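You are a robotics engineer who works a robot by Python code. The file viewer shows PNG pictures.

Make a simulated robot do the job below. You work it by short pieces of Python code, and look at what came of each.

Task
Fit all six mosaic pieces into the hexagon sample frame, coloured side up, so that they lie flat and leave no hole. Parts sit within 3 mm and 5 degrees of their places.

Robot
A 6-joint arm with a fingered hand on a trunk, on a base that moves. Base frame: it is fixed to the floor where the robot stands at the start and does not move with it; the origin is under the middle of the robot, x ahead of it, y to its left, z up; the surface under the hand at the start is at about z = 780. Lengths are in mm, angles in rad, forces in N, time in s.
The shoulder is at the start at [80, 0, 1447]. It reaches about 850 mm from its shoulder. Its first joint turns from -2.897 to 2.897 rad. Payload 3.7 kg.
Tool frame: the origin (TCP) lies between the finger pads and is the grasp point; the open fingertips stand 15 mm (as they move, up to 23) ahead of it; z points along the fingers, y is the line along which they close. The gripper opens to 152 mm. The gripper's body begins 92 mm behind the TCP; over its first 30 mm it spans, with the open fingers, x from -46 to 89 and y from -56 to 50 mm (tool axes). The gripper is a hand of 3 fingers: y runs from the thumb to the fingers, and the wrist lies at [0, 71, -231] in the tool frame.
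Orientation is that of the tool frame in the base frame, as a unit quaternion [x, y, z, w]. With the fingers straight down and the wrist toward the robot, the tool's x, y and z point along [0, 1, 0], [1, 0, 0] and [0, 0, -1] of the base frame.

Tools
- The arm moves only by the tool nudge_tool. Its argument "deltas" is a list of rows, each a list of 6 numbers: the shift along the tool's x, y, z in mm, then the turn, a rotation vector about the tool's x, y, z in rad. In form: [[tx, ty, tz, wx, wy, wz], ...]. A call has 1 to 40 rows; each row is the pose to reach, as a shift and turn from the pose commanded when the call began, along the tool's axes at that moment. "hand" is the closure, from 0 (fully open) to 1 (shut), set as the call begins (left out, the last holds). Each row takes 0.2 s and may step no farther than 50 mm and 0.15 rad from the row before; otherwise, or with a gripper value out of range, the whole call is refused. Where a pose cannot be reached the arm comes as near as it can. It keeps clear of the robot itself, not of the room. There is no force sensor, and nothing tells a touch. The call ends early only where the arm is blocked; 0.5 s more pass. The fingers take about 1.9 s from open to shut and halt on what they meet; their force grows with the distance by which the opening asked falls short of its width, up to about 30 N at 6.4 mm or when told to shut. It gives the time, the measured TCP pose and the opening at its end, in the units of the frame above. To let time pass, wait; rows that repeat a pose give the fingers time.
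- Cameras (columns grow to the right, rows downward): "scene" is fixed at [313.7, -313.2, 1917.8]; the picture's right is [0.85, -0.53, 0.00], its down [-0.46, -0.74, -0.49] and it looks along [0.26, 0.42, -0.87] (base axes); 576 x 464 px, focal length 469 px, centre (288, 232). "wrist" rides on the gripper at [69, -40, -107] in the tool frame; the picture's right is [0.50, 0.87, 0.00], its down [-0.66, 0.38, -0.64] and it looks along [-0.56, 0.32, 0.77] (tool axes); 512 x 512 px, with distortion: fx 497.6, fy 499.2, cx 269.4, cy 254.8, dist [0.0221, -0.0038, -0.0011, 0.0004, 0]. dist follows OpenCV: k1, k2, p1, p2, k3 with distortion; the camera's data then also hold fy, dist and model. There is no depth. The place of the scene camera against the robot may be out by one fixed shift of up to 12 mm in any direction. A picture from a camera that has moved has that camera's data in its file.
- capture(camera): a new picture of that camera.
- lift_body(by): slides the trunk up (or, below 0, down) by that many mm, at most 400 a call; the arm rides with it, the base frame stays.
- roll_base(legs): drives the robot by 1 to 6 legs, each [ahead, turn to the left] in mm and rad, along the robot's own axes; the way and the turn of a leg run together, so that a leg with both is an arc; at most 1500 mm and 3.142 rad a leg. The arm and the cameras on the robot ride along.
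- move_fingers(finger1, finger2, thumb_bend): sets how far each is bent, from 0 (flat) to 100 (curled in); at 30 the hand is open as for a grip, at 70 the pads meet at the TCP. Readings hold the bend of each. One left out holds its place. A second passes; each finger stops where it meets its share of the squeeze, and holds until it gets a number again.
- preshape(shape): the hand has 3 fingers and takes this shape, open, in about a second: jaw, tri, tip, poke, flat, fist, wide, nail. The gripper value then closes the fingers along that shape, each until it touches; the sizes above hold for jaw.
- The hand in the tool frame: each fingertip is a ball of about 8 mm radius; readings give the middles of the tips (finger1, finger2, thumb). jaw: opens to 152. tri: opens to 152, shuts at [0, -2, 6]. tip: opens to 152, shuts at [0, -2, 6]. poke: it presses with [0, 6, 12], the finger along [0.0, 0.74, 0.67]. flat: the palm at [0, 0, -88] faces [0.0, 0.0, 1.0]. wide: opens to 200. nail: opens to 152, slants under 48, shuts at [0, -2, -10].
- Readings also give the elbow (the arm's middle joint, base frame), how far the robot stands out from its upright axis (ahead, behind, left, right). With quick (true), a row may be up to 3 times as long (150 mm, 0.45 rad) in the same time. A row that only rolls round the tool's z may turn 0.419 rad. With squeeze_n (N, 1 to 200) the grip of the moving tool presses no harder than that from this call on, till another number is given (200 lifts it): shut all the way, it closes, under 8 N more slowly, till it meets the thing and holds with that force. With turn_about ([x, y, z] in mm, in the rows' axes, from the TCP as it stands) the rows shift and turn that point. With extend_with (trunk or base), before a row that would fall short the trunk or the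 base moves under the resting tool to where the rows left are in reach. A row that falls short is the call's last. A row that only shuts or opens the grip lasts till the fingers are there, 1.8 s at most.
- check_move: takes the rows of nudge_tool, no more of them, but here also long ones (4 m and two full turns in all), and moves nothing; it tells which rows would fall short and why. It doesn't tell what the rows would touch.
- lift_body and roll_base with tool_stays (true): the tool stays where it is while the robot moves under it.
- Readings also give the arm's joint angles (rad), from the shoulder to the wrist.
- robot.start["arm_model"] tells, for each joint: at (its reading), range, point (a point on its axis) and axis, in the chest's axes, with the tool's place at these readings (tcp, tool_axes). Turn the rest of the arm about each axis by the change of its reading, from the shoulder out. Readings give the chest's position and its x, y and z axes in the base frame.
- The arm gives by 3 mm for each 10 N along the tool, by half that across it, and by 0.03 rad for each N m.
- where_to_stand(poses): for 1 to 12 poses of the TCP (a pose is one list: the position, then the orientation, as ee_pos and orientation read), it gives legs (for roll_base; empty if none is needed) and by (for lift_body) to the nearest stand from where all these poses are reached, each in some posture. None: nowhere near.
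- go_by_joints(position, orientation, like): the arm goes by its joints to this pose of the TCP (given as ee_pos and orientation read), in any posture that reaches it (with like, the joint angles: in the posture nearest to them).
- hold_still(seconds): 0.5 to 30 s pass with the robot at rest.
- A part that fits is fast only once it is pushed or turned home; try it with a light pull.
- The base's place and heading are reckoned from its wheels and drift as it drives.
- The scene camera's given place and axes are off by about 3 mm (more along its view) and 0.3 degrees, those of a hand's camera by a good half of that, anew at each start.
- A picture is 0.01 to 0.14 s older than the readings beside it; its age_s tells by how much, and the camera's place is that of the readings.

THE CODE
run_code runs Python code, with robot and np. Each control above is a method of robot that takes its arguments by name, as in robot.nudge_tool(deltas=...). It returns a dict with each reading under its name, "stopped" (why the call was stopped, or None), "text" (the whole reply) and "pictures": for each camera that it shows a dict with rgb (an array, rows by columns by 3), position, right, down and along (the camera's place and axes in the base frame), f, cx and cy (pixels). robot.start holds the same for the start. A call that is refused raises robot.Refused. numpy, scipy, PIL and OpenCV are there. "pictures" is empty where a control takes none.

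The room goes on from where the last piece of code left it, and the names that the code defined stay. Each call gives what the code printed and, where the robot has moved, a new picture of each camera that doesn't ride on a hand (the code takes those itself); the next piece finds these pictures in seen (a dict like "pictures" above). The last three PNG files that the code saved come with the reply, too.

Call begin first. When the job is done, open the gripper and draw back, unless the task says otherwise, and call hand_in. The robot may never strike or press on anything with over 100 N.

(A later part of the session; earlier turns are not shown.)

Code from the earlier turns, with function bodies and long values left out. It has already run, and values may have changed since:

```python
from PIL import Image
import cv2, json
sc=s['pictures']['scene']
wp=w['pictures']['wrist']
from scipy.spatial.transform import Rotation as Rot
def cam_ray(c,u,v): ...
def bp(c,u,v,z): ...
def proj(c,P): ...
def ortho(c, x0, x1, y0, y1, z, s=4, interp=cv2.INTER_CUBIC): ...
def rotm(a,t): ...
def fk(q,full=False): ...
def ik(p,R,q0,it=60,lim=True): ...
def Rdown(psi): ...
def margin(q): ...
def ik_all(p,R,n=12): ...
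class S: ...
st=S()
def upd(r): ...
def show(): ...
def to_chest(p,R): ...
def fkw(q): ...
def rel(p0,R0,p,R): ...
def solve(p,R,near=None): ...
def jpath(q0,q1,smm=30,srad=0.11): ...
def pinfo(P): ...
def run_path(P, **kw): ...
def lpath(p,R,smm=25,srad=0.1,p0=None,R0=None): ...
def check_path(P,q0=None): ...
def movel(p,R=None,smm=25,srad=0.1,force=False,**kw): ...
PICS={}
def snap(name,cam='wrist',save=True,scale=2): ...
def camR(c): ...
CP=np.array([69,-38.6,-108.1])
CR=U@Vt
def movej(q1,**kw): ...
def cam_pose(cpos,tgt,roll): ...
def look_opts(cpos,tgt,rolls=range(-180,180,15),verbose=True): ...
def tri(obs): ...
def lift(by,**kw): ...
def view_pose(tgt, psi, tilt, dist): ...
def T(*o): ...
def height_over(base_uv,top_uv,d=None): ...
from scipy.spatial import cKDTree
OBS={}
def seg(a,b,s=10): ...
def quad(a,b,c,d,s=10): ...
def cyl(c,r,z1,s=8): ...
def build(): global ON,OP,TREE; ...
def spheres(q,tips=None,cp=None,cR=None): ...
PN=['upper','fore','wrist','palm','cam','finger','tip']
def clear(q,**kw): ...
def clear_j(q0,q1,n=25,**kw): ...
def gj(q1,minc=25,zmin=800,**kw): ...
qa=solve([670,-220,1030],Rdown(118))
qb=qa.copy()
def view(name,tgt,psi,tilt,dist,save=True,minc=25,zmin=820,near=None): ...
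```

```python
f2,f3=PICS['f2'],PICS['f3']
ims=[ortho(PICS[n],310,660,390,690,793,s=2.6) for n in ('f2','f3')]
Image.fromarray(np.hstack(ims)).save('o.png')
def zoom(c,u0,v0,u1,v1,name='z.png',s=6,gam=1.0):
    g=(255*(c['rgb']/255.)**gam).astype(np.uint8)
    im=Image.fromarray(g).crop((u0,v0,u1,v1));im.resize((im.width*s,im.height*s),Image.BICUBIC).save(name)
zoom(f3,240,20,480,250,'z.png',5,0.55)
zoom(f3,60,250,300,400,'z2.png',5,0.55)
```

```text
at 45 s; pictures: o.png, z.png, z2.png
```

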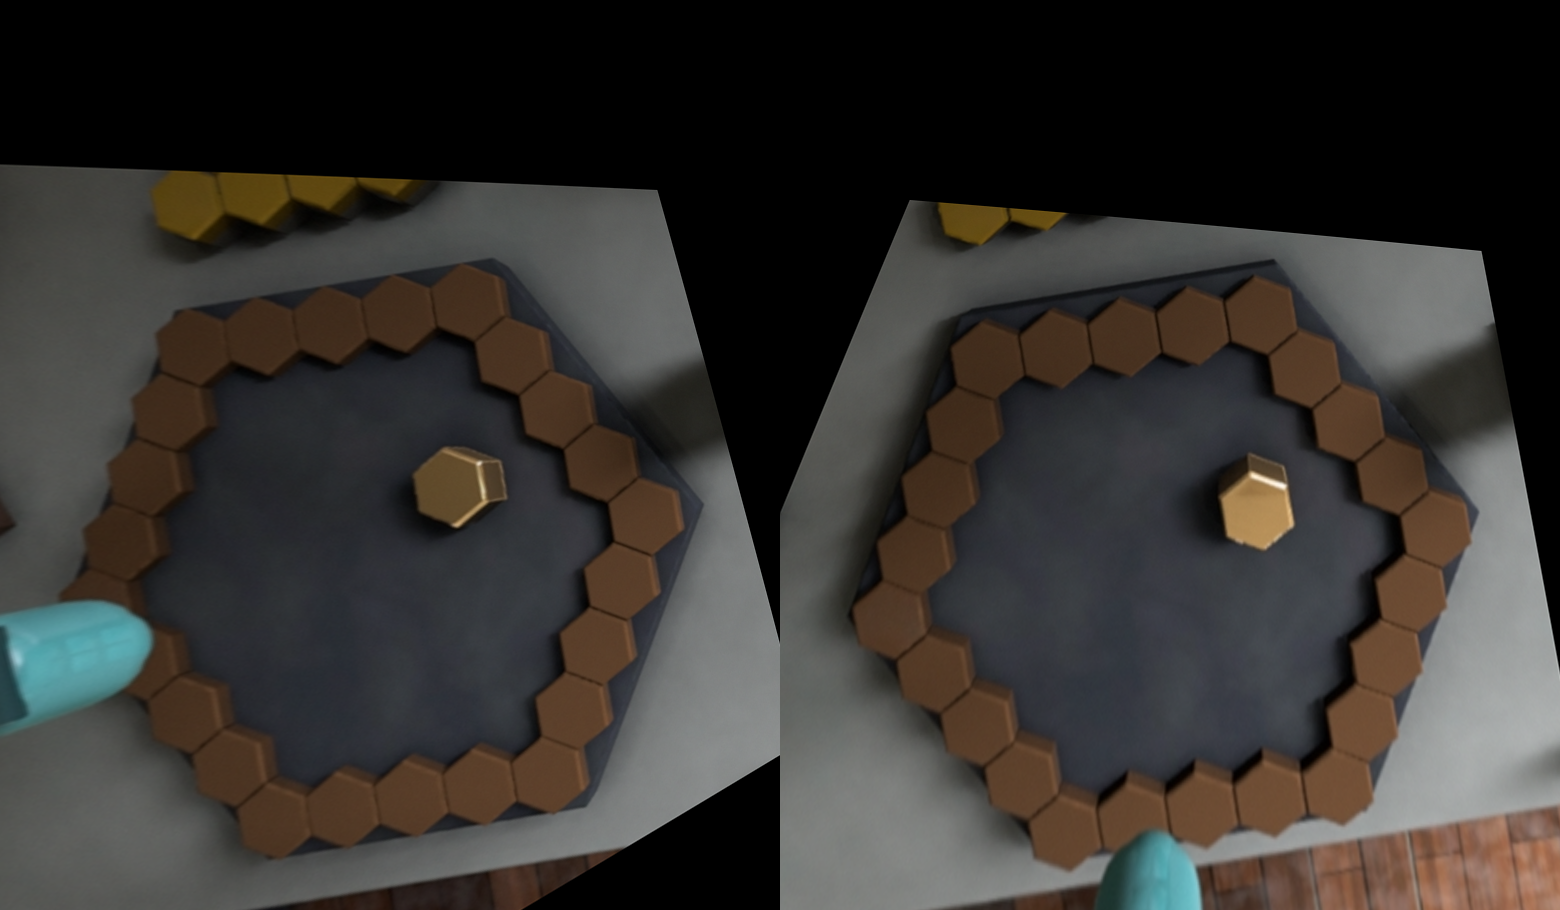

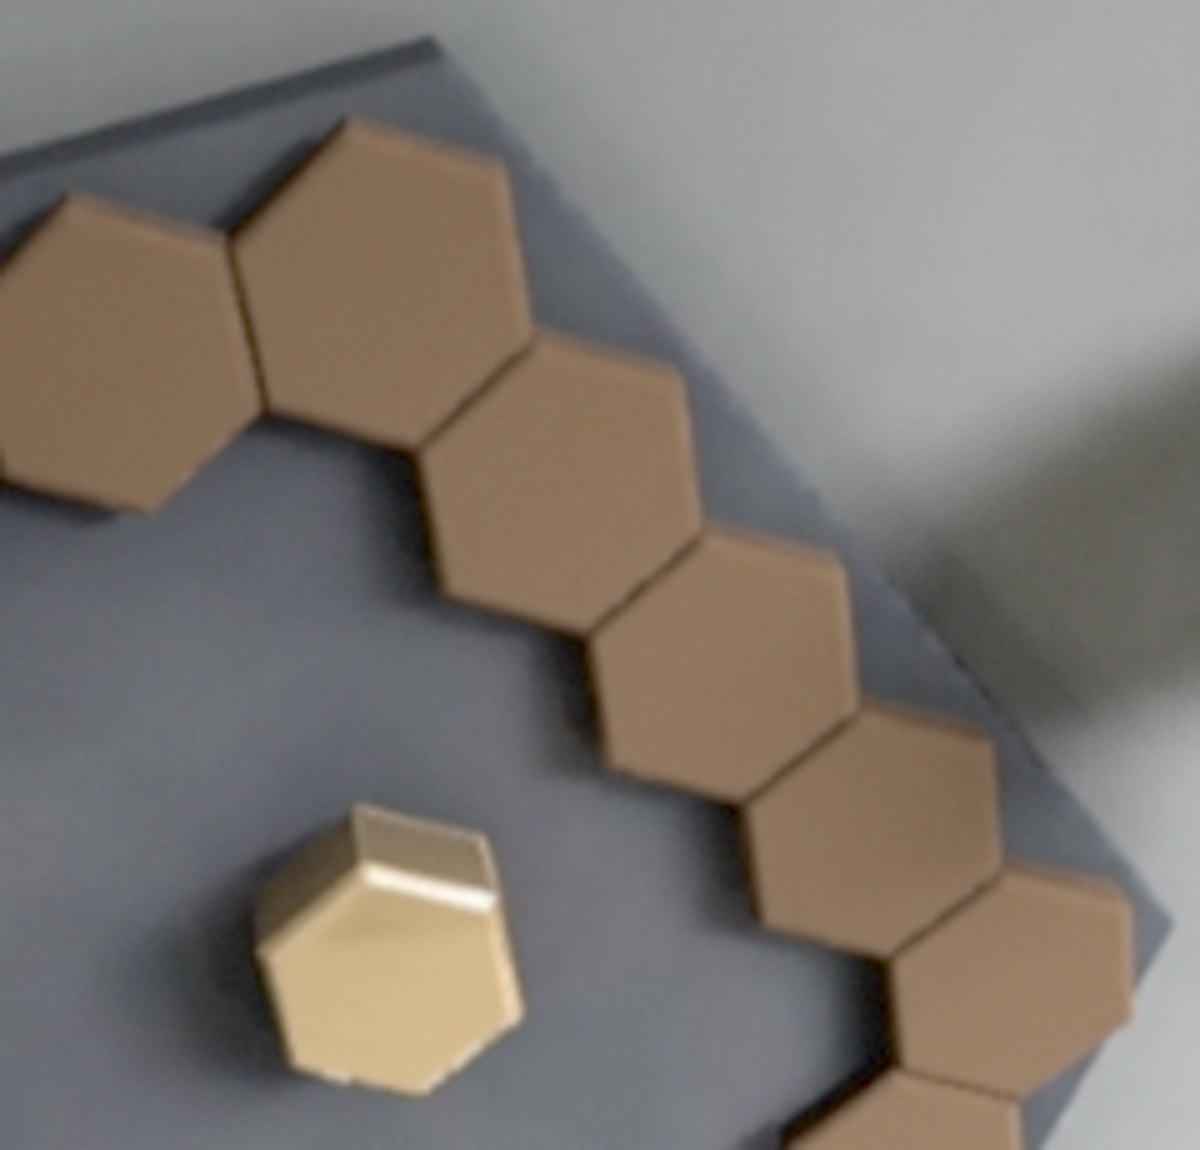

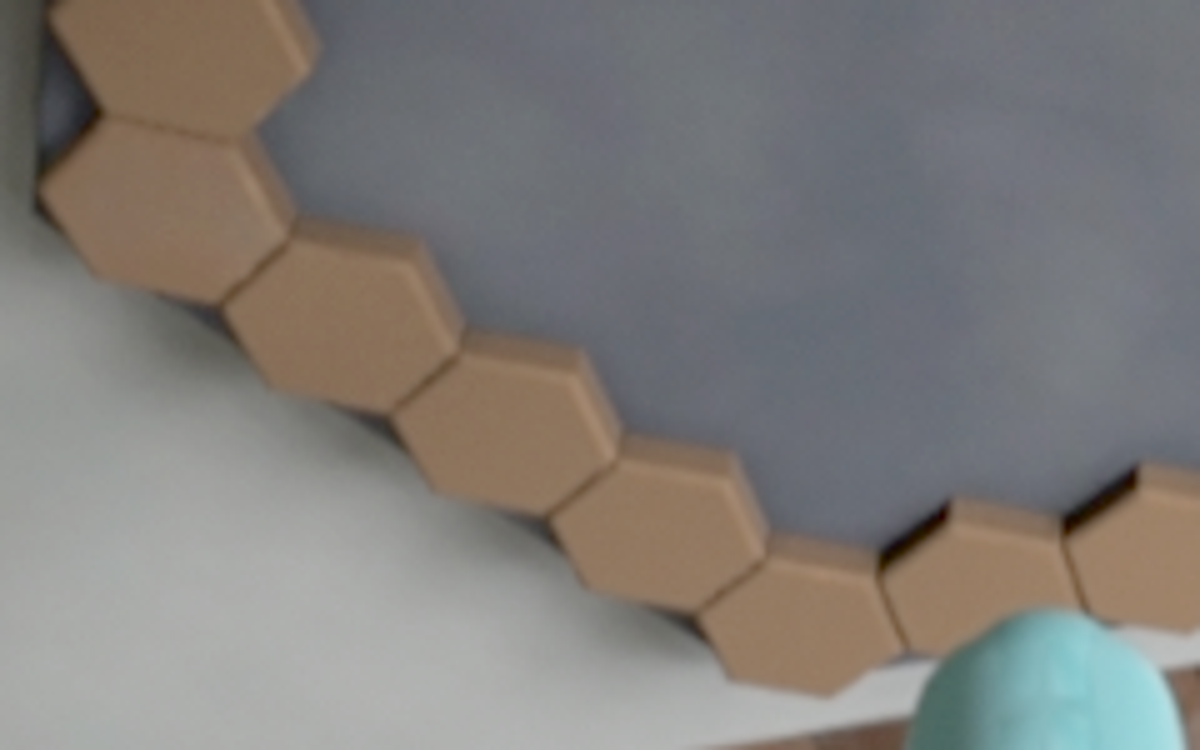

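```python
view('y1',[585,578,792],170,5,290)
o=look_opts([400,560,1130],[508,1023,790],range(-60,61,15))
```

```text
y1 [-1.2   1.02  0.    0.33 -0.77 -1.33 -1.62] [619. 487. 915.]
clear (np.float64(37.4), 'tip', np.str_('sign')) zmin 883.0
at 48 s; pictures: scene, y1.png
```

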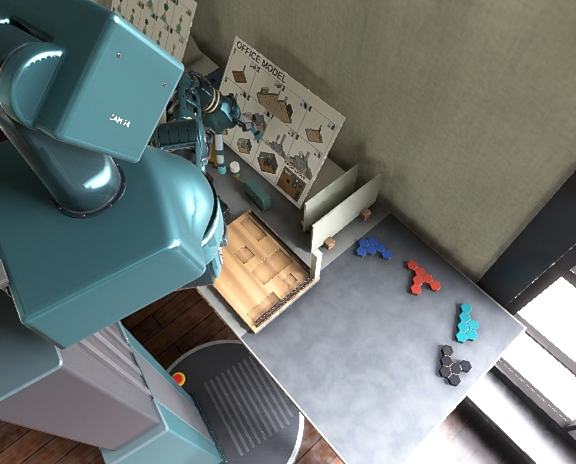

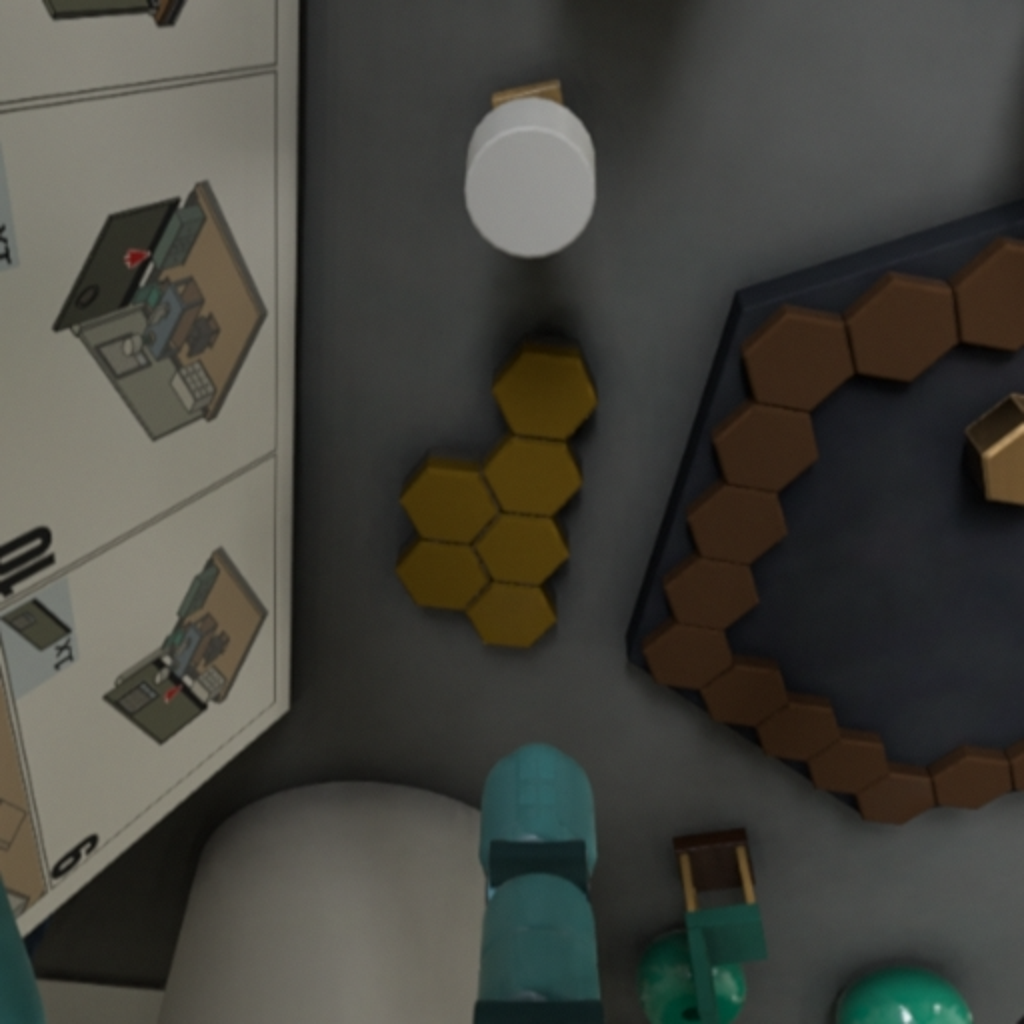

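```python
PITCH=26.0
def axy(c,p=None):
    p=PITCH if p is None else p
    c=np.asarray(c,float);return p*np.stack([c[...,0]+c[...,1]/2,c[...,1]*np.sqrt(3)/2],-1)
def R2(t): return np.array([[np.cos(t),-np.sin(t)],[np.sin(t),np.cos(t)]])
def lattice(P):
    P=np.asarray(P)[:,:2];D=[(P[j]-P[i]) for i in range(len(P)) for j in range(i) if np.linalg.norm(P[j]-P[i])<35]
    th=np.angle(sum(np.exp(6j*np.arctan2(d[1],d[0])) for d in D))/6
    pit=np.mean([np.linalg.norm(d) for d in D])
    L=(P-P[0])@R2(th)/pit;r=L[:,1]/(np.sqrt(3)/2);q=L[:,0]-r/2
    cells=np.round(np.stack([q,r],1)).astype(int)
    M=axy(cells);M-=M.mean(0)
    return [tuple(map(int,c)) for c in cells],P.mean(0),th,pit
CELLS={};POSE={}
obs=dict(red=('w2',[(481,316),(531,362),(581,405),(627,445),(602,349),(626,283)]),
 blue=('w2',[(780,500),(818,535),(853,569),(881,521),(915,558),(946,510)]),
 cyan=('k2',[(780,930),(738,900),(689,865),(640,822),(655,907),(607,870)]),
 black=('k3',[(163,522),(281,520),(325,432),(403,515),(360,595),(325,663)]),
 yellow=('y1',[(545,394),(533,477),(521,549),(512,615),(450,503),(443,575)]))
for k,(n,uv) in obs.items():
    uv=np.array(uv)/2;P=bp(PICS[n],uv[:,0],uv[:,1],793)
    cells,c0,th,pit=lattice(P);CELLS[k]=cells;POSE[k]=np.r_[c0,th];print(k,cells,c0.round(1),round(np.degrees(th),1),round(pit,2))
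# frame
uv=np.array([(560,177),(187,345),(221,650),(779,686),(874,405)])/2
P=bp(f2,uv[:,0],uv[:,1],793);print(P)
g=tri([(f2,(447/2,432/2)),(f3,(637/2,437/2))]);print('gold',g)
for a,b in (((560,177),(885,437)),((187,345),(218,263)),((874,405),(739,698))): pass
print(tri([(f2,(560/2,177/2)),(f3,(885/2,437/2))]),tri([(f2,(187/2,345/2)),(f3,(633/2,157/2))]),tri([(f2,(221/2,650/2)),(f3,(218/2,263/2))]),tri([(f2,(874/2,405/2)),(f3,(739/2,698/2))]))
o=ortho(sc,440,590,950,1090,793,s=7);Image.fromarray((255*(o/255.)**0.5).astype(np.uint8)).save('g.png')
```

```text
red [(0, 0), (-1, 1), (-2, 2), (-3, 3), (-2, 1), (-2, 0)] [875.  -74.4] -20.9 26.17
blue [(0, 0), (-1, 1), (-2, 2), (-2, 1), (-3, 2), (-3, 1)] [820.9  64. ] -19.7 26.85
cyan [(0, 0), (0, -1), (0, -2), (0, -3), (1, -2), (1, -3)] [ 888.2 -231.9] -21.2 26.95
black [(0, 0), (-1, 0), (-1, -1), (-2, 0), (-2, 1), (-2, 2)] [ 788.7 -289.2] -17.6 26.14
yellow [(0, 0), (-1, 1), (-2, 2), (-3, 3), (-1, 2), (-2, 3)] [595.3 584.9] -17.7 26.25
[[461.205 441.666 793.   ]
 [543.639 508.623 793.   ]
 [526.193 615.498 793.   ]
 [344.654 584.589 793.   ]
 [361.678 478.712 793.   ]]
gold [473.029 507.059 810.339]
[461.485 439.86  801.199] [541.191 504.917 800.662] [524.739 606.242 802.049] [364.468 476.358 799.715]
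at 48 s; pictures: g.png
```

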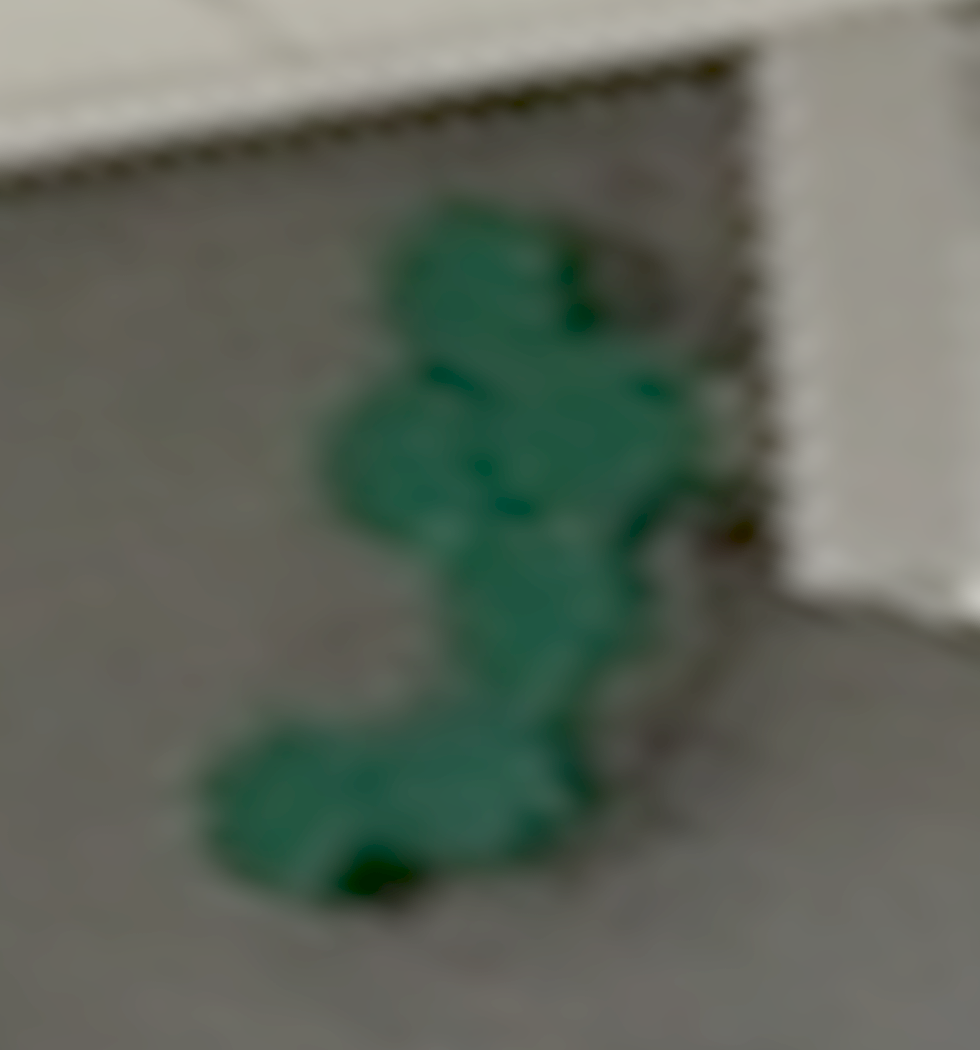

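```python
uv=np.array([(475,285),(600,425),(415,460),(540,600),(475,780),(295,805)])
P=np.stack([590-uv[:,1]/7,1090-uv[:,0]/7],1)
cells,c0,th,pit=lattice(P);CELLS['green']=cells;POSE['green']=np.r_[c0,th];print(cells,c0,np.degrees(th),pit)
uv=np.array([(560,177),(187,345),(221,650),(779,686),(874,405)])/2
P=bp(f2,uv[:,0],uv[:,1],801)[:,:2]
FC=(P[2]+P[4]+P[1]+P[3])/4;d=P-FC;FTH=np.angle(np.exp(6j*np.arctan2(d[:,1],d[:,0])).sum())/6
print(FC,np.degrees(FTH),np.linalg.norm(d,axis=1)/4)
L=(g[:2]-FC)@R2(FTH)/26;r_=L[1]/(np.sqrt(3)/2);print('gold',L[0]-r_/2,r_);GOLD=(int(round(L[0]-r_/2)),int(round(r_)))
def hd(c): return max(abs(c[0]),abs(c[1]),abs(c[0]+c[1]))
BOARD=[(q,r) for q in range(-3,4) for r in range(-3,4) if hd((q,r))<=3 and (q,r)!=GOLD]
RIM=[(q,r) for q in range(-4,5) for r in range(-4,5) if hd((q,r))==4]
def rot60(c,k):
    q,r=c
    for _ in range(k%6): q,r=-r,q+r
    return (q,r)
PL={}
for n,cs in CELLS.items():
    PL[n]=[]
    for k in range(6):
        rc=[rot60(c,k) for c in cs]
        for b in BOARD:
            t=[(c[0]-rc[0][0]+b[0],c[1]-rc[0][1]+b[1]) for c in rc]
            if all(x in BOARD for x in t): PL[n].append((k,t,frozenset(t)))
SOLS=[]
def rec(names,used,acc):
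    if not names: SOLS.append(dict(acc));return
    for k,t,s in PL[names[0]]:
        if not (s&used): rec(names[1:],used|s,acc+[(names[0],(k,t))])
rec(list(CELLS),frozenset(),[])
print(len(SOLS))
for s in SOLS: print(s)
COL=dict(red=(220,50,40),blue=(40,70,200),cyan=(30,200,210),black=(60,60,70),yellow=(220,180,20),green=(20,130,70))
def hexpts(c,a):
    ang=np.radians(30+60*np.arange(6));return np.asarray(c)+a/np.cos(np.pi/6)*np.stack([np.cos(ang),np.sin(ang)],1)
def draw_sol(s,S=3):
    im=np.full((260*S,260*S,3),255,np.uint8)
    def px(P): W=P@R2(FTH).T;return np.stack([130-W[...,1],130-W[...,0]],-1)*S
    for c in RIM: cv2.fillPoly(im,[px(hexpts(axy(c),12.7)).astype(np.int32)],(120,80,50))
    cv2.fillPoly(im,[px(hexpts(axy(GOLD),12.7)).astype(np.int32)],(200,170,110))
    for n,(k,t) in s.items():
        for i,c in enumerate(t):
            cv2.fillPoly(im,[px(hexpts(axy(c),12.7)).astype(np.int32)],COL[n]);p=px(axy(c)).astype(int)
            cv2.putText(im,'%d:%d,%d'%(i,*c),(int(p[0])-30,int(p[1])+5),0,0.5,(255,255,255),1)
    return im
if SOLS: Image.fromarray(np.hstack([draw_sol(s) for s in SOLS[:3]])).save('sol.png')
```

```text
[(0, 0), (0, -1), (-1, 0), (-1, -1), (-2, -1), (-3, 0)] [ 510.119 1023.333] -19.361683023989233 26.66842044824503
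[445.45  541.068] -20.607973065997694 [25.753 25.778 25.867 25.687 25.829]
gold 1.9445514247480713 -0.9826405555480416
1
{'red': (4, [(0, -3), (1, -3), (2, -3), (3, -3), (1, -2), (0, -1)]), 'blue': (5, [(3, -2), (3, -1), (3, 0), (2, 0), (2, 1), (1, 1)]), 'cyan': (2, [(-2, 2), (-1, 2), (0, 2), (1, 2), (-1, 3), (0, 3)]), 'black': (1, [(-1, 0), (-1, -1), (0, -2), (-1, -2), (-2, -1), (-3, 0)]), 'yellow': (0, [(2, -2), (1, -1), (0, 0), (-1, 1), (1, 0), (0, 1)]), 'green': (4, [(-2, 0), (-3, 1), (-2, 1), (-3, 2), (-3, 3), (-2, 3)])}
at 48 s; pictures: sol.png
```

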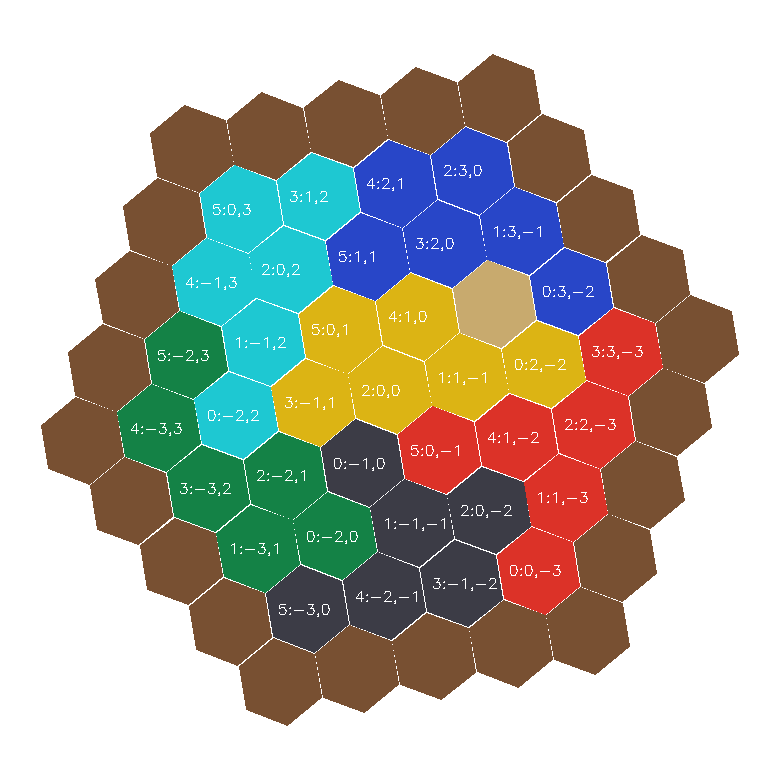

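```python
SOL=SOLS[0]
q=solve([450,480,930],Rdown(200));print(q);gj(q);show()
FT=[]
for b in (35,40,45,50,54,58,61,64,67,70):
    r=upd(robot.move_fingers(finger1=b,finger2=b,thumb_bend=b));FT.append((b,st.tips.copy()));print(b,r['bend'],r['gripper_width'],st.tips.tolist())
    if b in (50,61): snap('h%d'%b)
```

```text
[-1.476  0.524  0.     1.402 -0.619 -1.577 -2.133]
clear (np.float64(37.6), 'tip', np.str_('sign')) zmin 891.7
t 50.0 p [450.7 480.3 933.8] psi -160.2 z [-0.006 -0.001 -1.   ] q [-1.471  0.529  0.     1.398 -0.613 -1.58  -2.135] chest [ 259.7   -0.5 1380.4] base [260.      0.2    -0.003] w 151.9 bend [30.0, 30.0, 30.0]
35 [35.0, 35.0, 35.0] 114.4 [[65.4, 36.9, 6.1], [-64.7, 37.6, 5.0], [-0.5, -75.0, 6.2]]
40 [40.0, 40.0, 39.0] 97.9 [[56.9, 32.9, 5.5], [-56.5, 33.7, 5.3], [-0.6, -65.1, 6.2]]
45 [45.0, 45.0, 44.0] 82.5 [[49.0, 28.2, 6.0], [-48.4, 27.9, 6.1], [0.3, -56.8, 6.4]]
50 [50.0, 50.0, 50.0] 65.8 [[40.5, 23.1, 6.5], [-40.4, 23.6, 6.1], [0.0, -46.3, 5.6]]
54 [54.0, 54.0, 54.0] 52.7 [[34.3, 19.7, 5.8], [-34.3, 19.5, 5.8], [-0.3, -38.8, 6.0]]
58 [57.0, 57.0, 57.0] 42.4 [[28.6, 17.0, 6.3], [-28.5, 16.5, 5.7], [-0.6, -32.8, 6.4]]
61 [61.0, 61.0, 61.0] 29.2 [[22.1, 12.6, 5.8], [-21.5, 12.9, 5.7], [-0.2, -25.4, 5.3]]
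64 [64.0, 64.0, 64.0] 19.1 [[16.6, 10.2, 6.1], [-16.7, 10.6, 5.5], [-0.2, -20.7, 5.6]]
67 [67.0, 67.0, 67.0] 9.5 [[12.0, 8.3, 5.3], [-12.6, 7.1, 5.8], [-0.3, -14.1, 6.3]]
70 [69.0, 69.0, 70.0] 0.5 [[8.2, 5.2, 5.6], [-7.9, 4.8, 5.5], [-0.2, -9.1, 6.5]]
at 59 s; pictures: scene, h50.png, h61.png
```

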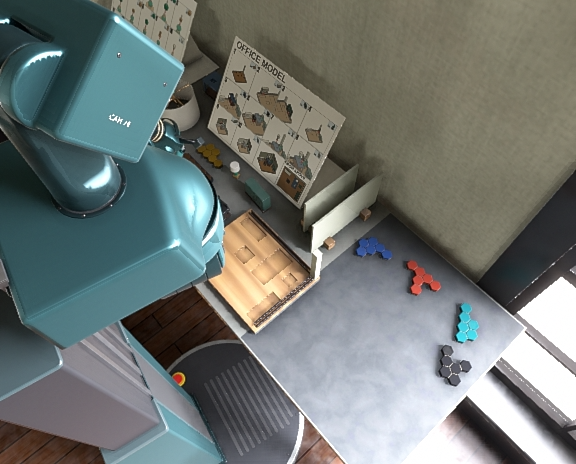

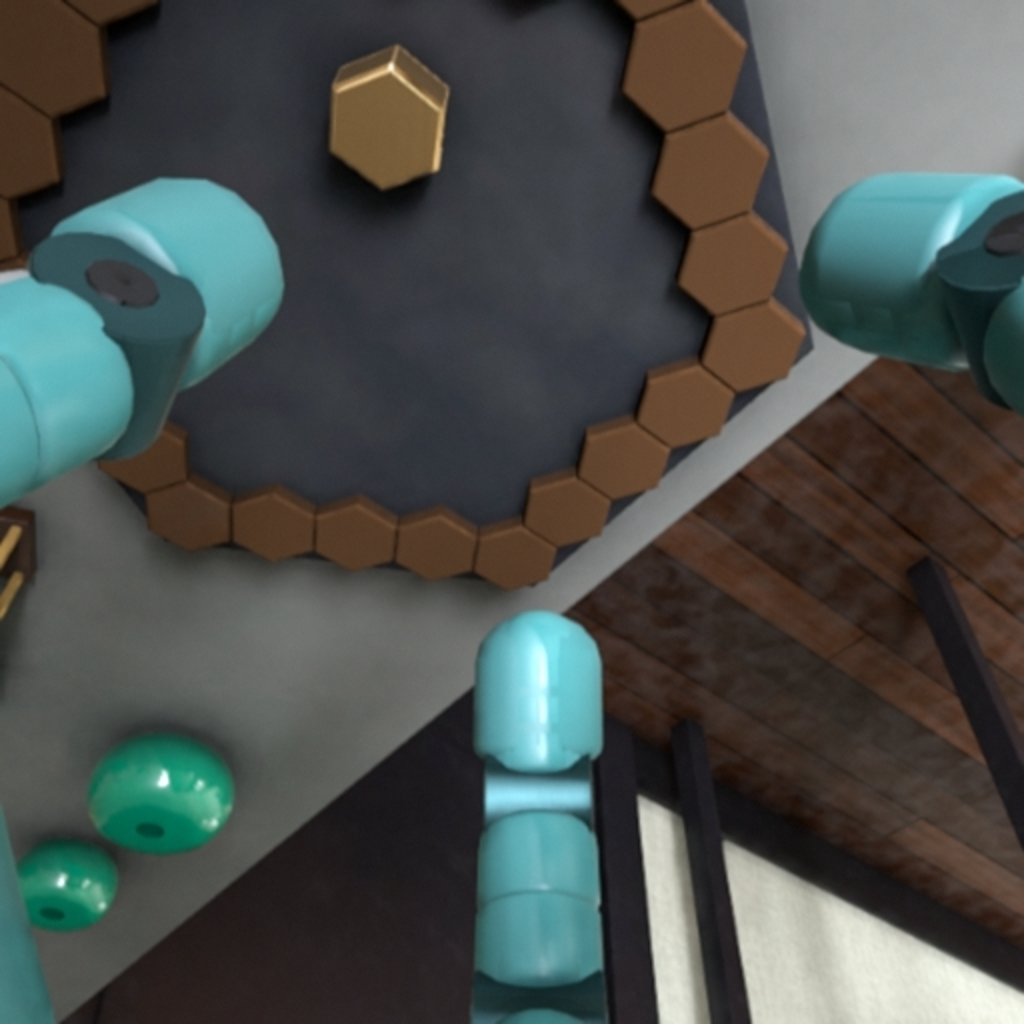

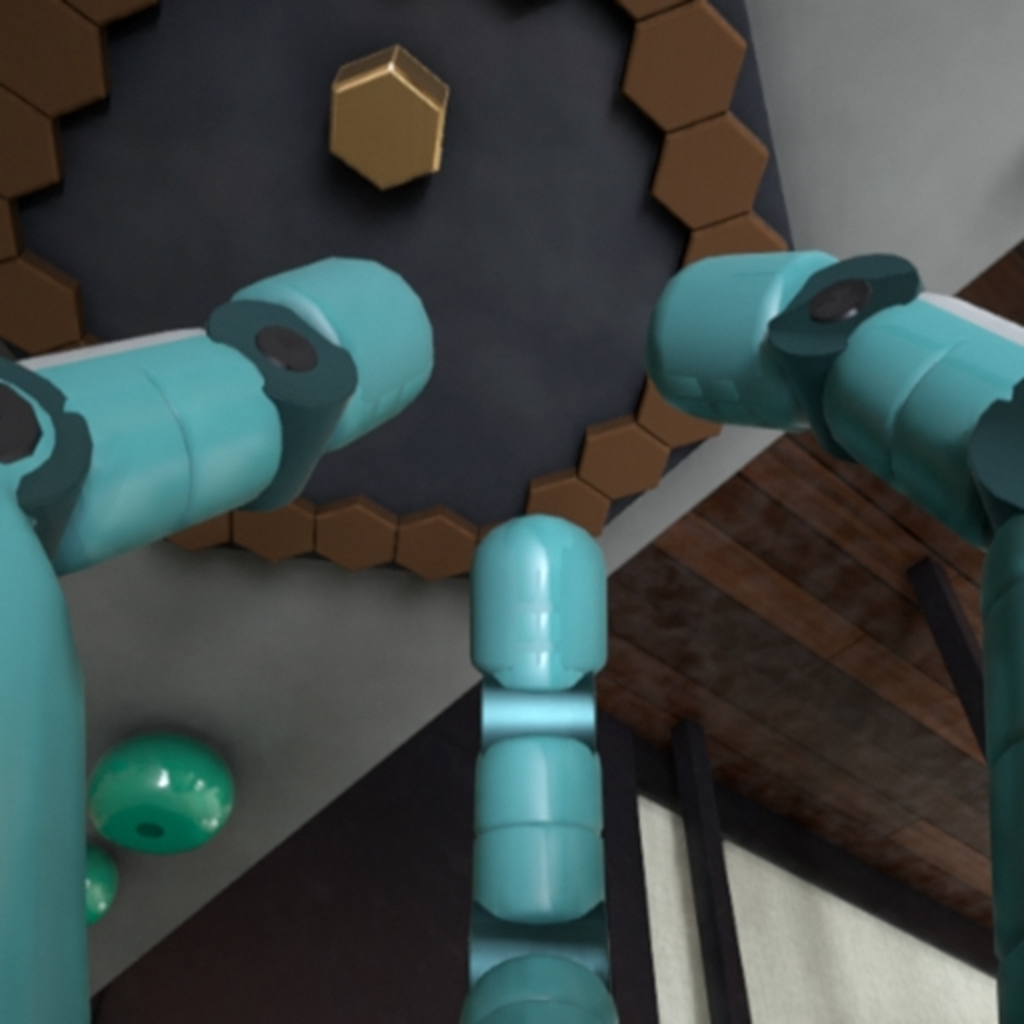

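```python
upd(robot.move_fingers(finger1=30,finger2=30,thumb_bend=30))
o=ortho(PICS['k1'],690,795,-330,-225,795,s=11)
Image.fromarray((255*(o/255.)**0.7).astype(np.uint8)).save('o.png')
ims=[ortho(PICS[n],450,500,482,532,809,s=10) for n in ('f2','f3','h61')]
Image.fromarray((255*(np.hstack(ims)/255.)**0.7).astype(np.uint8)).save('o2.png')
zoom(PICS['k3'],0,310,130,460,'z.png',8,0.8)
```

```text
at 60 s; pictures: scene, o.png, o2.png, z.png
```

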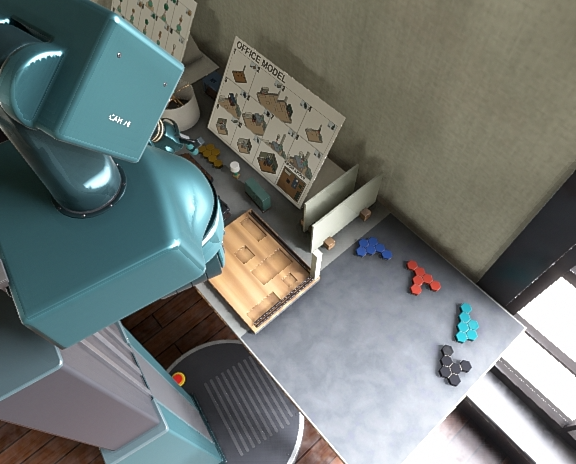

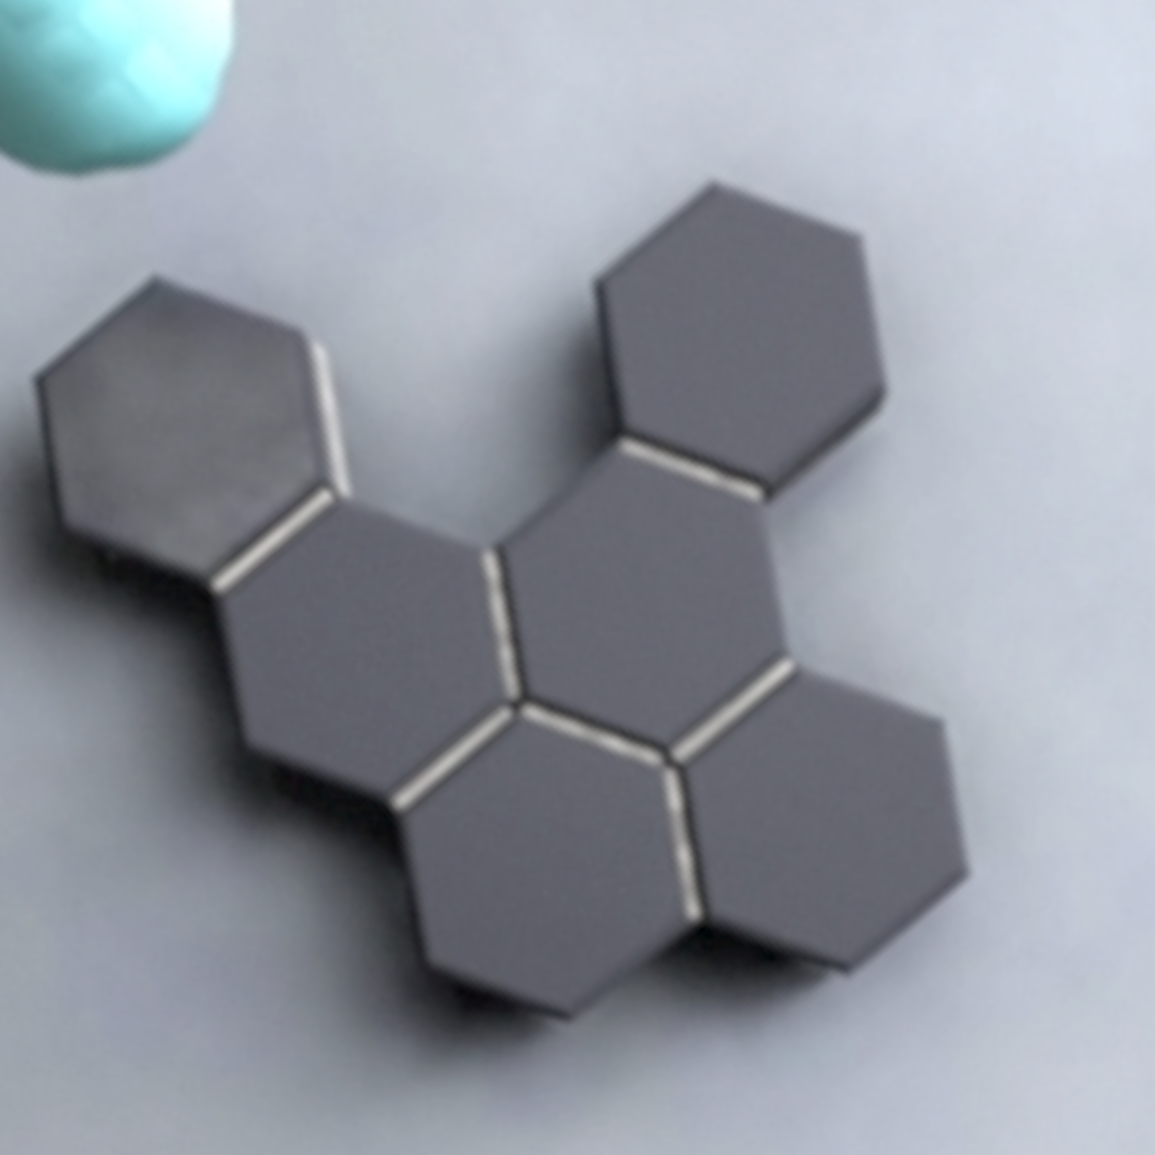

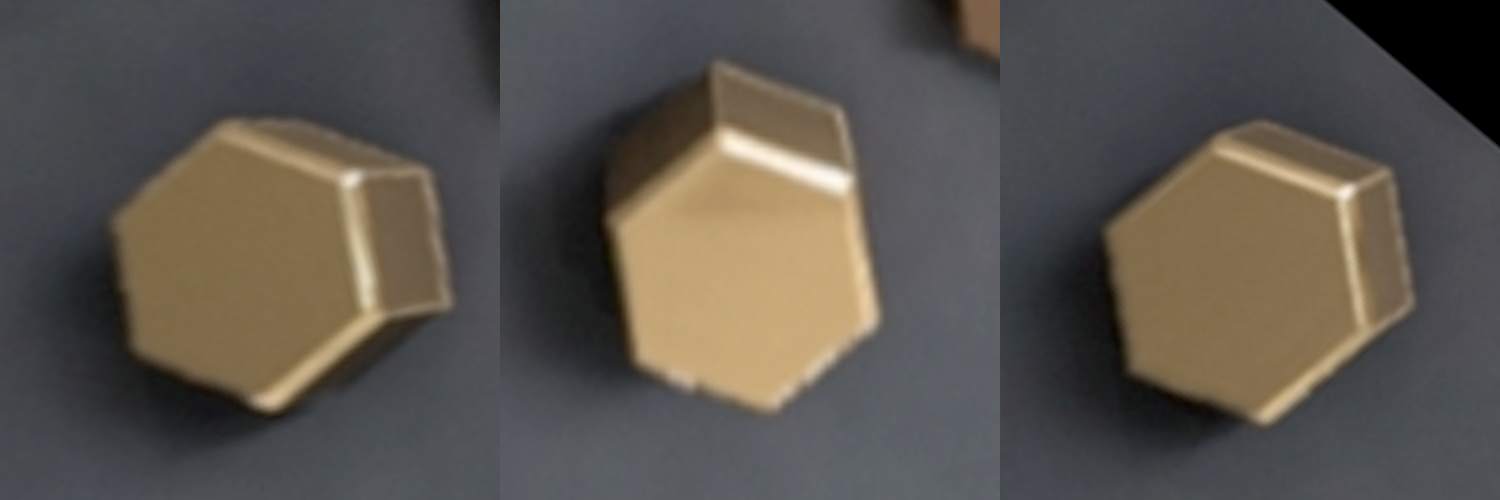

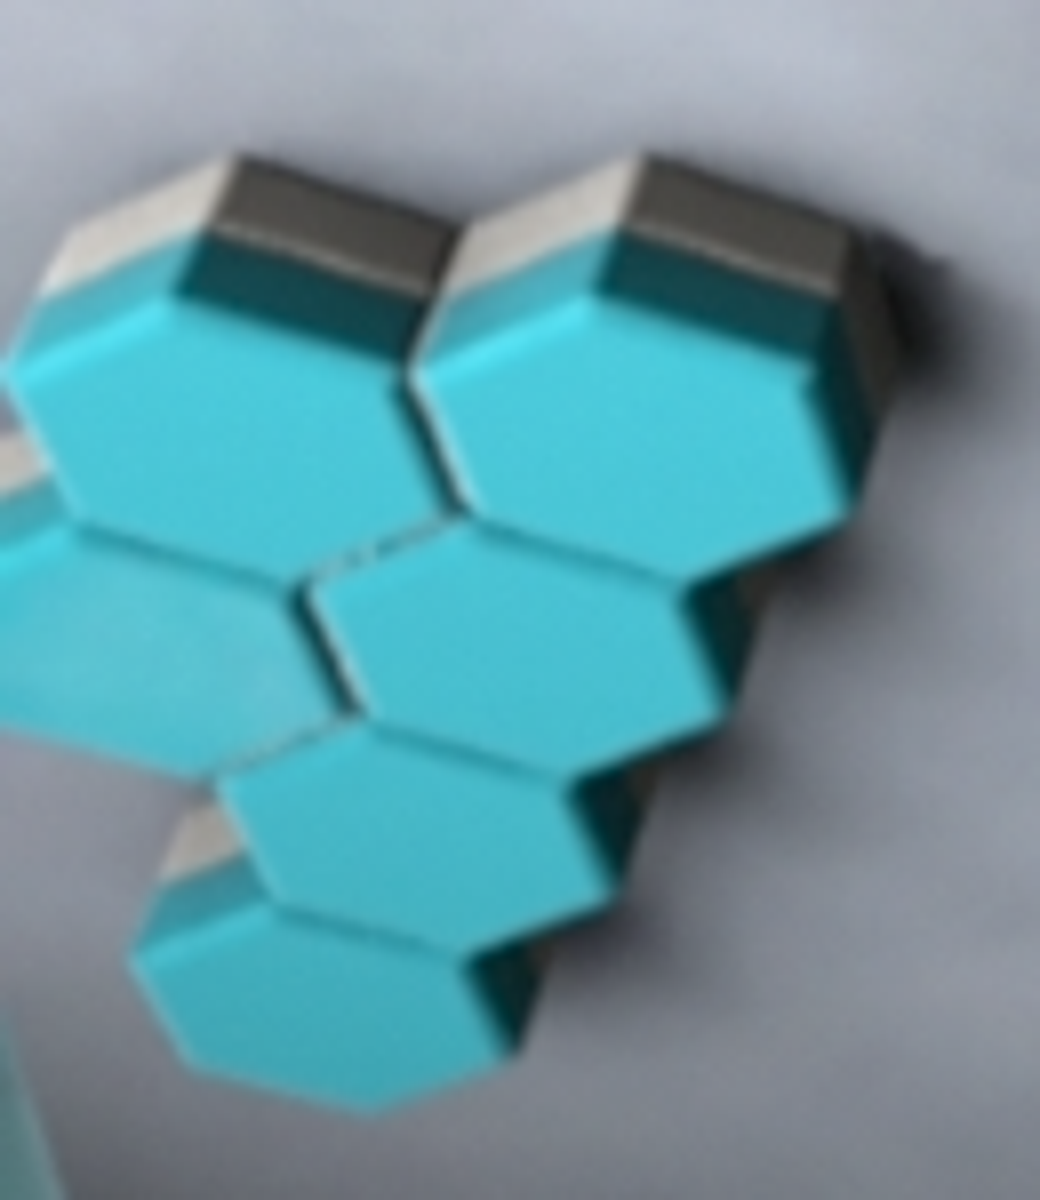

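```python
from scipy.optimize import least_squares
from scipy.ndimage import map_coordinates, gaussian_filter1d
NB=[(1,0),(0,1),(-1,1),(-1,0),(0,-1),(1,-1)]
NRM=np.stack([np.cos(np.radians(60*np.arange(6))),np.sin(np.radians(60*np.arange(6))),np.zeros(6)],1)
TAN=np.cross([0,0,1.],NRM)
G=dict(p=26.0,aC=12.2,aB=12.4,ch=0.9,H=12.0,hB=6.5,aR=12.8,HR=5.0,chR=0.4)
def T4(p,R): M=np.eye(4);M[:3,:3]=R;M[:3,3]=p;return M
def Tz(x,y,z,th): return T4([x,y,z],rotm(np.array([0,0,1.]),th))
def Tv(v): return T4(v[:3],Rot.from_rotvec(v[3:6]).as_matrix())
def ap(M,P): return np.asarray(P)@M[:3,:3].T+M[:3,3]
def inv(M): return T4(-M[:3,:3].T@M[:3,3],M[:3,:3].T)
def camT(c):
    U,_,Vt=np.linalg.svd(camR(c));return T4(c['position'],U@Vt)
KI=dict(f=497.6,fy=499.2,cx=269.4,cy=254.8,dist=np.array(wp['dist']))
def pj(Pc):
    x=Pc[...,0]/Pc[...,2];y=Pc[...,1]/Pc[...,2];k1,k2,p1,p2,k3=KI['dist'];r2=x*x+y*y;g=1+k1*r2+k2*r2*r2
    return np.stack([KI['f']*(x*g+2*p1*x*y+p2*(r2+2*x*x))+KI['cx'],KI['fy']*(y*g+p1*(r2+2*y*y)+2*p2*x*y)+KI['cy']],-1)
def cen(name): return np.zeros(2) if name=='frame' else axy(CELLS[name],1.).mean(0)
def ccent(name,g=None):
    g=G if g is None else g
    cs=RIM if name=='frame' else CELLS[name]
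    return np.c_[(axy(cs,1.)-cen(name))*g['p'],np.zeros(len(cs))]
# edge types -> (apothem,height)
def az(t,g):
    return {'to':(g['aC'],g['H']-g['ch']),'ti':(g['aC']-g['ch'],g['H']),'mid':(g['aC'],g['hB']),'bot':(g['aB'],0),
            'ro':(g['aR'],g['HR']-g['chR']),'rb':(g['aR'],0),'rs':(g['p']/2,g['HR']-g['chR'])}[t]
def epts(name,E,g):
    C=ccent(name,g);A=np.array([az(e[2],g) for e in E]);i=np.array([e[0] for e in E]);j=np.array([e[1] for e in E]);s=np.array([e[3] for e in E])
    P=C[i]+NRM[j]*A[:,:1]+TAN[j]*s[:,None];P[:,2]=A[:,1];return P
def prisms(name):
    if name=='frame': return np.vstack([ccent(name),np.r_[axy(GOLD,G['p']),0]]),np.r_[[G['aR']]*24,12.5],np.r_[[G['HR']]*24,G['H']+1]
    return ccent(name),np.full(6,G['aB']),np.full(6,G['H'])
def blocked(P,O,name,grow=0.,skip=None):
    # segments P->O (object frame) against the hex prisms of the object
    C,a,h=prisms(name);D=O-P;rel_=P[:,None,:]-C[None]
    t0=np.zeros((len(P),len(C)));t1=np.ones_like(t0)
    for n,b in [(NRM[j],a+grow) for j in range(6)]+[(np.array([0,0,1.]),h+grow),(np.array([0,0,-1.]),0*h)]:
        num=b[None]-rel_@n;den=(D@n)[:,None]+1e-12;t=num/den
        t1=np.where(den>0,np.minimum(t1,t),t1);t0=np.where(den<0,np.maximum(t0,t),t0)
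    hit=t0<t1
    if skip is not None: hit[np.arange(len(P)),skip]=False
    return hit.any(1)
FD=np.array([[.866,.5,0],[-.866,.5,0],[0,-1,0]])
def fsph(tips):
    out=[]
    for t,d in zip(tips,FD):
        t=np.array(t);r=t@d
        for x in seg(t+[0,0,-1],t+[0,0,-24],4): out.append((*x,10.3))
        a=t+[0,0,-22];k=d*(0.5*r+32)+[0,0,-56];b=d*36+[0,0,-92]
        for x in seg(a,k,5): out.append((*x,12.5))
        for x in seg(k,b,5): out.append((*x,14))
    return np.array(out)
TC=T4(CP,CR)   # camera in tool (nominal)
def fmask(c,grow=3):
    s=fsph(c['tips']);Pc=ap(inv(TC),s[:,:3]);m=np.zeros((512,512),np.uint8)
    th=np.linspace(0,2*np.pi,24,endpoint=False)
    for p,r in zip(Pc,s[:,3]):
        d=np.linalg.norm(p);w=p/d;u=np.cross(w,[0,1,0.]);u/=np.linalg.norm(u);v=np.cross(w,u);al=np.arcsin(min(r/d,.99))
        rays=np.cos(al)*w+np.sin(al)*(np.cos(th)[:,None]*u+np.sin(th)[:,None]*v)
        if rays[:,2].min()<0.25: continue
        uv=np.stack([KI['f']*rays[:,0]/rays[:,2]+KI['cx'],KI['fy']*rays[:,1]/rays[:,2]+KI['cy']],1)
        cv2.fillConvexPoly(m,uv.round().astype(np.int32),1)
    return cv2.dilate(m,np.ones((2*grow+1,2*grow+1),np.uint8))
def cand_edges(c,name,M,others=(),types=None):
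    # M: object in camera frame; others: (name,M) occluders in camera frame
    O=inv(M)[:3,3];cs=RIM if name=='frame' else CELLS[name];C=ccent(name);E=[]
    for i,cc in enumerate(cs):
        for j in range(6):
            inner=(cc[0]+NB[j][0],cc[1]+NB[j][1]) in cs
            v=O-(C[i]+NRM[j]*12.5);sl=(v@NRM[j])/(v[2]-8)
            if name=='frame':
                ts=(['rs'] if j<3 else []) if inner else (['ro'] if sl<0.0 else (['rb'] if sl>0.35 else []))
            else:
                ts=[] if inner else (['ti'] if sl<-1 else ['to'] if sl<-0.03 else ['mid','bot'] if sl>0.3 else [])
            for t in ts:
                if types is None or t in types:
                    for s in (-2.8,2.8): E.append((i,j,t,s))
    if not E: return E
    P=epts(name,E,G);j=np.array([e[1] for e in E]);i=np.array([e[0] for e in E]);ok=np.ones(len(E),bool)
    if 'fm' not in c: c['fm']=fmask(c)
    seam=np.array([e[2]=='rs' for e in E])
    for ds in (-2.5,2.5):
        Q=P+TAN[j]*ds
        ok&=seam|~blocked(Q+NRM[j]*0.3+[0,0,0.5],O,name,0.1,skip=i)
        for n2,M2 in others:
            X=inv(M2)@M;ok&=~blocked(ap(X,Q),inv(M2)[:3,3],n2,0.4)
        Pc=ap(M,Q);uv=pj(Pc);ins=(uv.min(1)>5)&(uv.max(1)<506)&(Pc[:,2]>20)&(np.abs(Pc[:,:2]).max(1)<0.7*Pc[:,2]);ok&=ins
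        ui=np.clip(np.nan_to_num(uv),0,511).astype(int);ok&=c['fm'][ui[:,1],ui[:,0]]==0
    return [e for e,o in zip(E,ok) if o]
def measure(c,name,M,E,w,thr=2.0):
    if not E: return [],np.zeros((0,2)),np.zeros((0,2)),np.zeros(0)
    if 'fl' not in c: c['fl']=c['rgb'].astype(np.float32)
    P=epts(name,E,G);j=np.array([e[1] for e in E])
    ds=np.linspace(-2.4,2.4,9);uv=pj(ap(M,P[:,None]+TAN[j][:,None]*ds[None,:,None]))
    t=uv[:,-1]-uv[:,0];t/=np.linalg.norm(t,axis=1)[:,None];n=np.stack([t[:,1],-t[:,0]],1)
    o=np.arange(-w-3,w+3.01,0.25);S=uv[:,:,None,:]+n[:,None,None,:]*o[None,None,:,None]
    pr=np.stack([map_coordinates(c['fl'][...,k],[S[...,1],S[...,0]],order=1,mode='nearest').mean(1) for k in range(3)],-1)
    g1=np.linalg.norm(gaussian_filter1d(pr,2.5,axis=1,order=1),axis=2)*4
    g2=gaussian_filter1d(pr.sum(2),3.5,axis=1,order=2)*16
    out=[];Q=[];N=[];W=[]
    for k,e in enumerate(E):
        s=g2[k] if e[2]=='rs' else g1[k]
        idx=[m for m in range(1,len(o)-1) if abs(o[m])<=w and s[m]>=s[m-1] and s[m]>s[m+1] and s[m]>thr]
        if not idx: continue
        m=max(idx,key=lambda m:s[m]*np.exp(-0.5*(o[m]/w)**2))
        d=o[m]+0.25*0.5*(s[m-1]-s[m+1])/(s[m-1]-2*s[m]+s[m+1])
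        out.append(e);Q.append(uv[k,4]+n[k]*d);N.append(n[k]);W.append(min(1,s[m]/(3*thr))*{'bot':0.4,'rb':0.7}.get(e[2],1))
    return out,np.array(Q).reshape(-1,2),np.array(N).reshape(-1,2),np.array(W)
def resid(name,M,ms,g=None):
    E,Q,N,W=ms
    if not E: return np.zeros(0)
    return ((pj(ap(M,epts(name,E,G if g is None else g)))-Q)*N).sum(1)*W
def overlay(c,items,name='ov.png',S=2,box=None,gam=0.7,mask=False):
    im=cv2.resize((255*(c['rgb']/255.)**gam).astype(np.uint8),None,fx=S,fy=S,interpolation=cv2.INTER_CUBIC)
    def px(u): return tuple(int(round(((x+0.5)*S-0.5)*16)) for x in u)
    for nm,M,ms in items:
        E,Q,N,W=ms
        if not E: continue
        P=epts(nm,E,G);j=np.array([e[1] for e in E]);a=pj(ap(M,P-TAN[j]*2.4));b=pj(ap(M,P+TAN[j]*2.4))
        for k in range(len(E)):
            cv2.line(im,px(a[k]),px(b[k]),(0,255,0),1,cv2.LINE_AA,4);cv2.circle(im,px(Q[k]),24,(255,0,255),-1,cv2.LINE_AA,4)
    if mask:
        cn,_=cv2.findContours(cv2.resize(c['fm'],None,fx=S,fy=S),cv2.RETR_LIST,cv2.CHAIN_APPROX_NONE);cv2.drawContours(im,cn,-1,(255,255,0),1)
    if box: im=im[box[1]*S:box[3]*S,box[0]*S:box[2]*S]
    if name: Image.fromarray(im).save(name)
    return im
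def fit6(c,name,M,others=(),ws=(7,4,2.5,2),types=None,prior=None):
    M0=M
    for w in ws:
        ms=measure(c,name,M,cand_edges(c,name,M,others,types),w)
        def f(v):
            r=resid(name,M@Tv(v),ms)
            if prior is not None:
                D=inv(M0)@M@Tv(v);r=np.r_[r,np.r_[D[:3,3],Rot.from_matrix(D[:3,:3]).as_rotvec()]/prior*0.25]
            return r
        s=least_squares(f,np.zeros(6),loss='soft_l1',f_scale=0.3*max(1,w/3),x_scale=[1,1,1,.01,.01,.01]);M=M@Tv(s.x)
    r=resid(name,M,ms);return M,ms,np.sqrt(np.mean(r**2))
TF=Tz(*FC,796,FTH)
def pv(M): 
    return np.r_[M[:3,3],np.degrees([M[0,2],M[1,2],np.arctan2(M[1,0],M[0,0])])].round(2)
FM={}
for n in ('f2','f3','y1','h61','f0'):
    c=PICS[n];M,ms,rms=fit6(c,'frame',inv(camT(c))@TF);FM[n]=M
    print(n,pv(camT(c)@M),len(ms[0]),round(rms,2),{t:round(float(np.mean([r for r,e in zip(resid('frame',M,ms),ms[0]) if e[2]==t] or [0])),2) for t in ('ro','rb','rs')})
    if n in('f3','h61'):overlay(c,[('frame',M,ms)],'ov_%s.png'%n,mask=True)
```

```text
f2 [444.95 542.71 794.68  -0.42  -0.25 -20.61] 198 0.46 {'ro': 0.18, 'rb': 0.14, 'rs': 0.08}
f3 [442.83 542.03 793.92  -0.11  -0.22 -20.69] 190 0.46 {'ro': 0.15, 'rb': 0.25, 'rs': -0.11}
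y1 [443.89 542.94 794.22  -0.12  -0.29 -20.54] 103 0.23 {'ro': -0.02, 'rb': 0.18, 'rs': -0.07}
h61 [444.15 542.45 797.95  -1.24  -0.25 -20.59] 36 0.44 {'ro': 0.15, 'rb': -0.03, 'rs': 0.31}
f0 [442.37 543.78 794.12   0.26  -0.6  -20.6 ] 79 0.28 {'ro': 0.02, 'rb': 0.01, 'rs': 0.03}
at 60 s; pictures: ov_f3.png, ov_h61.png
```

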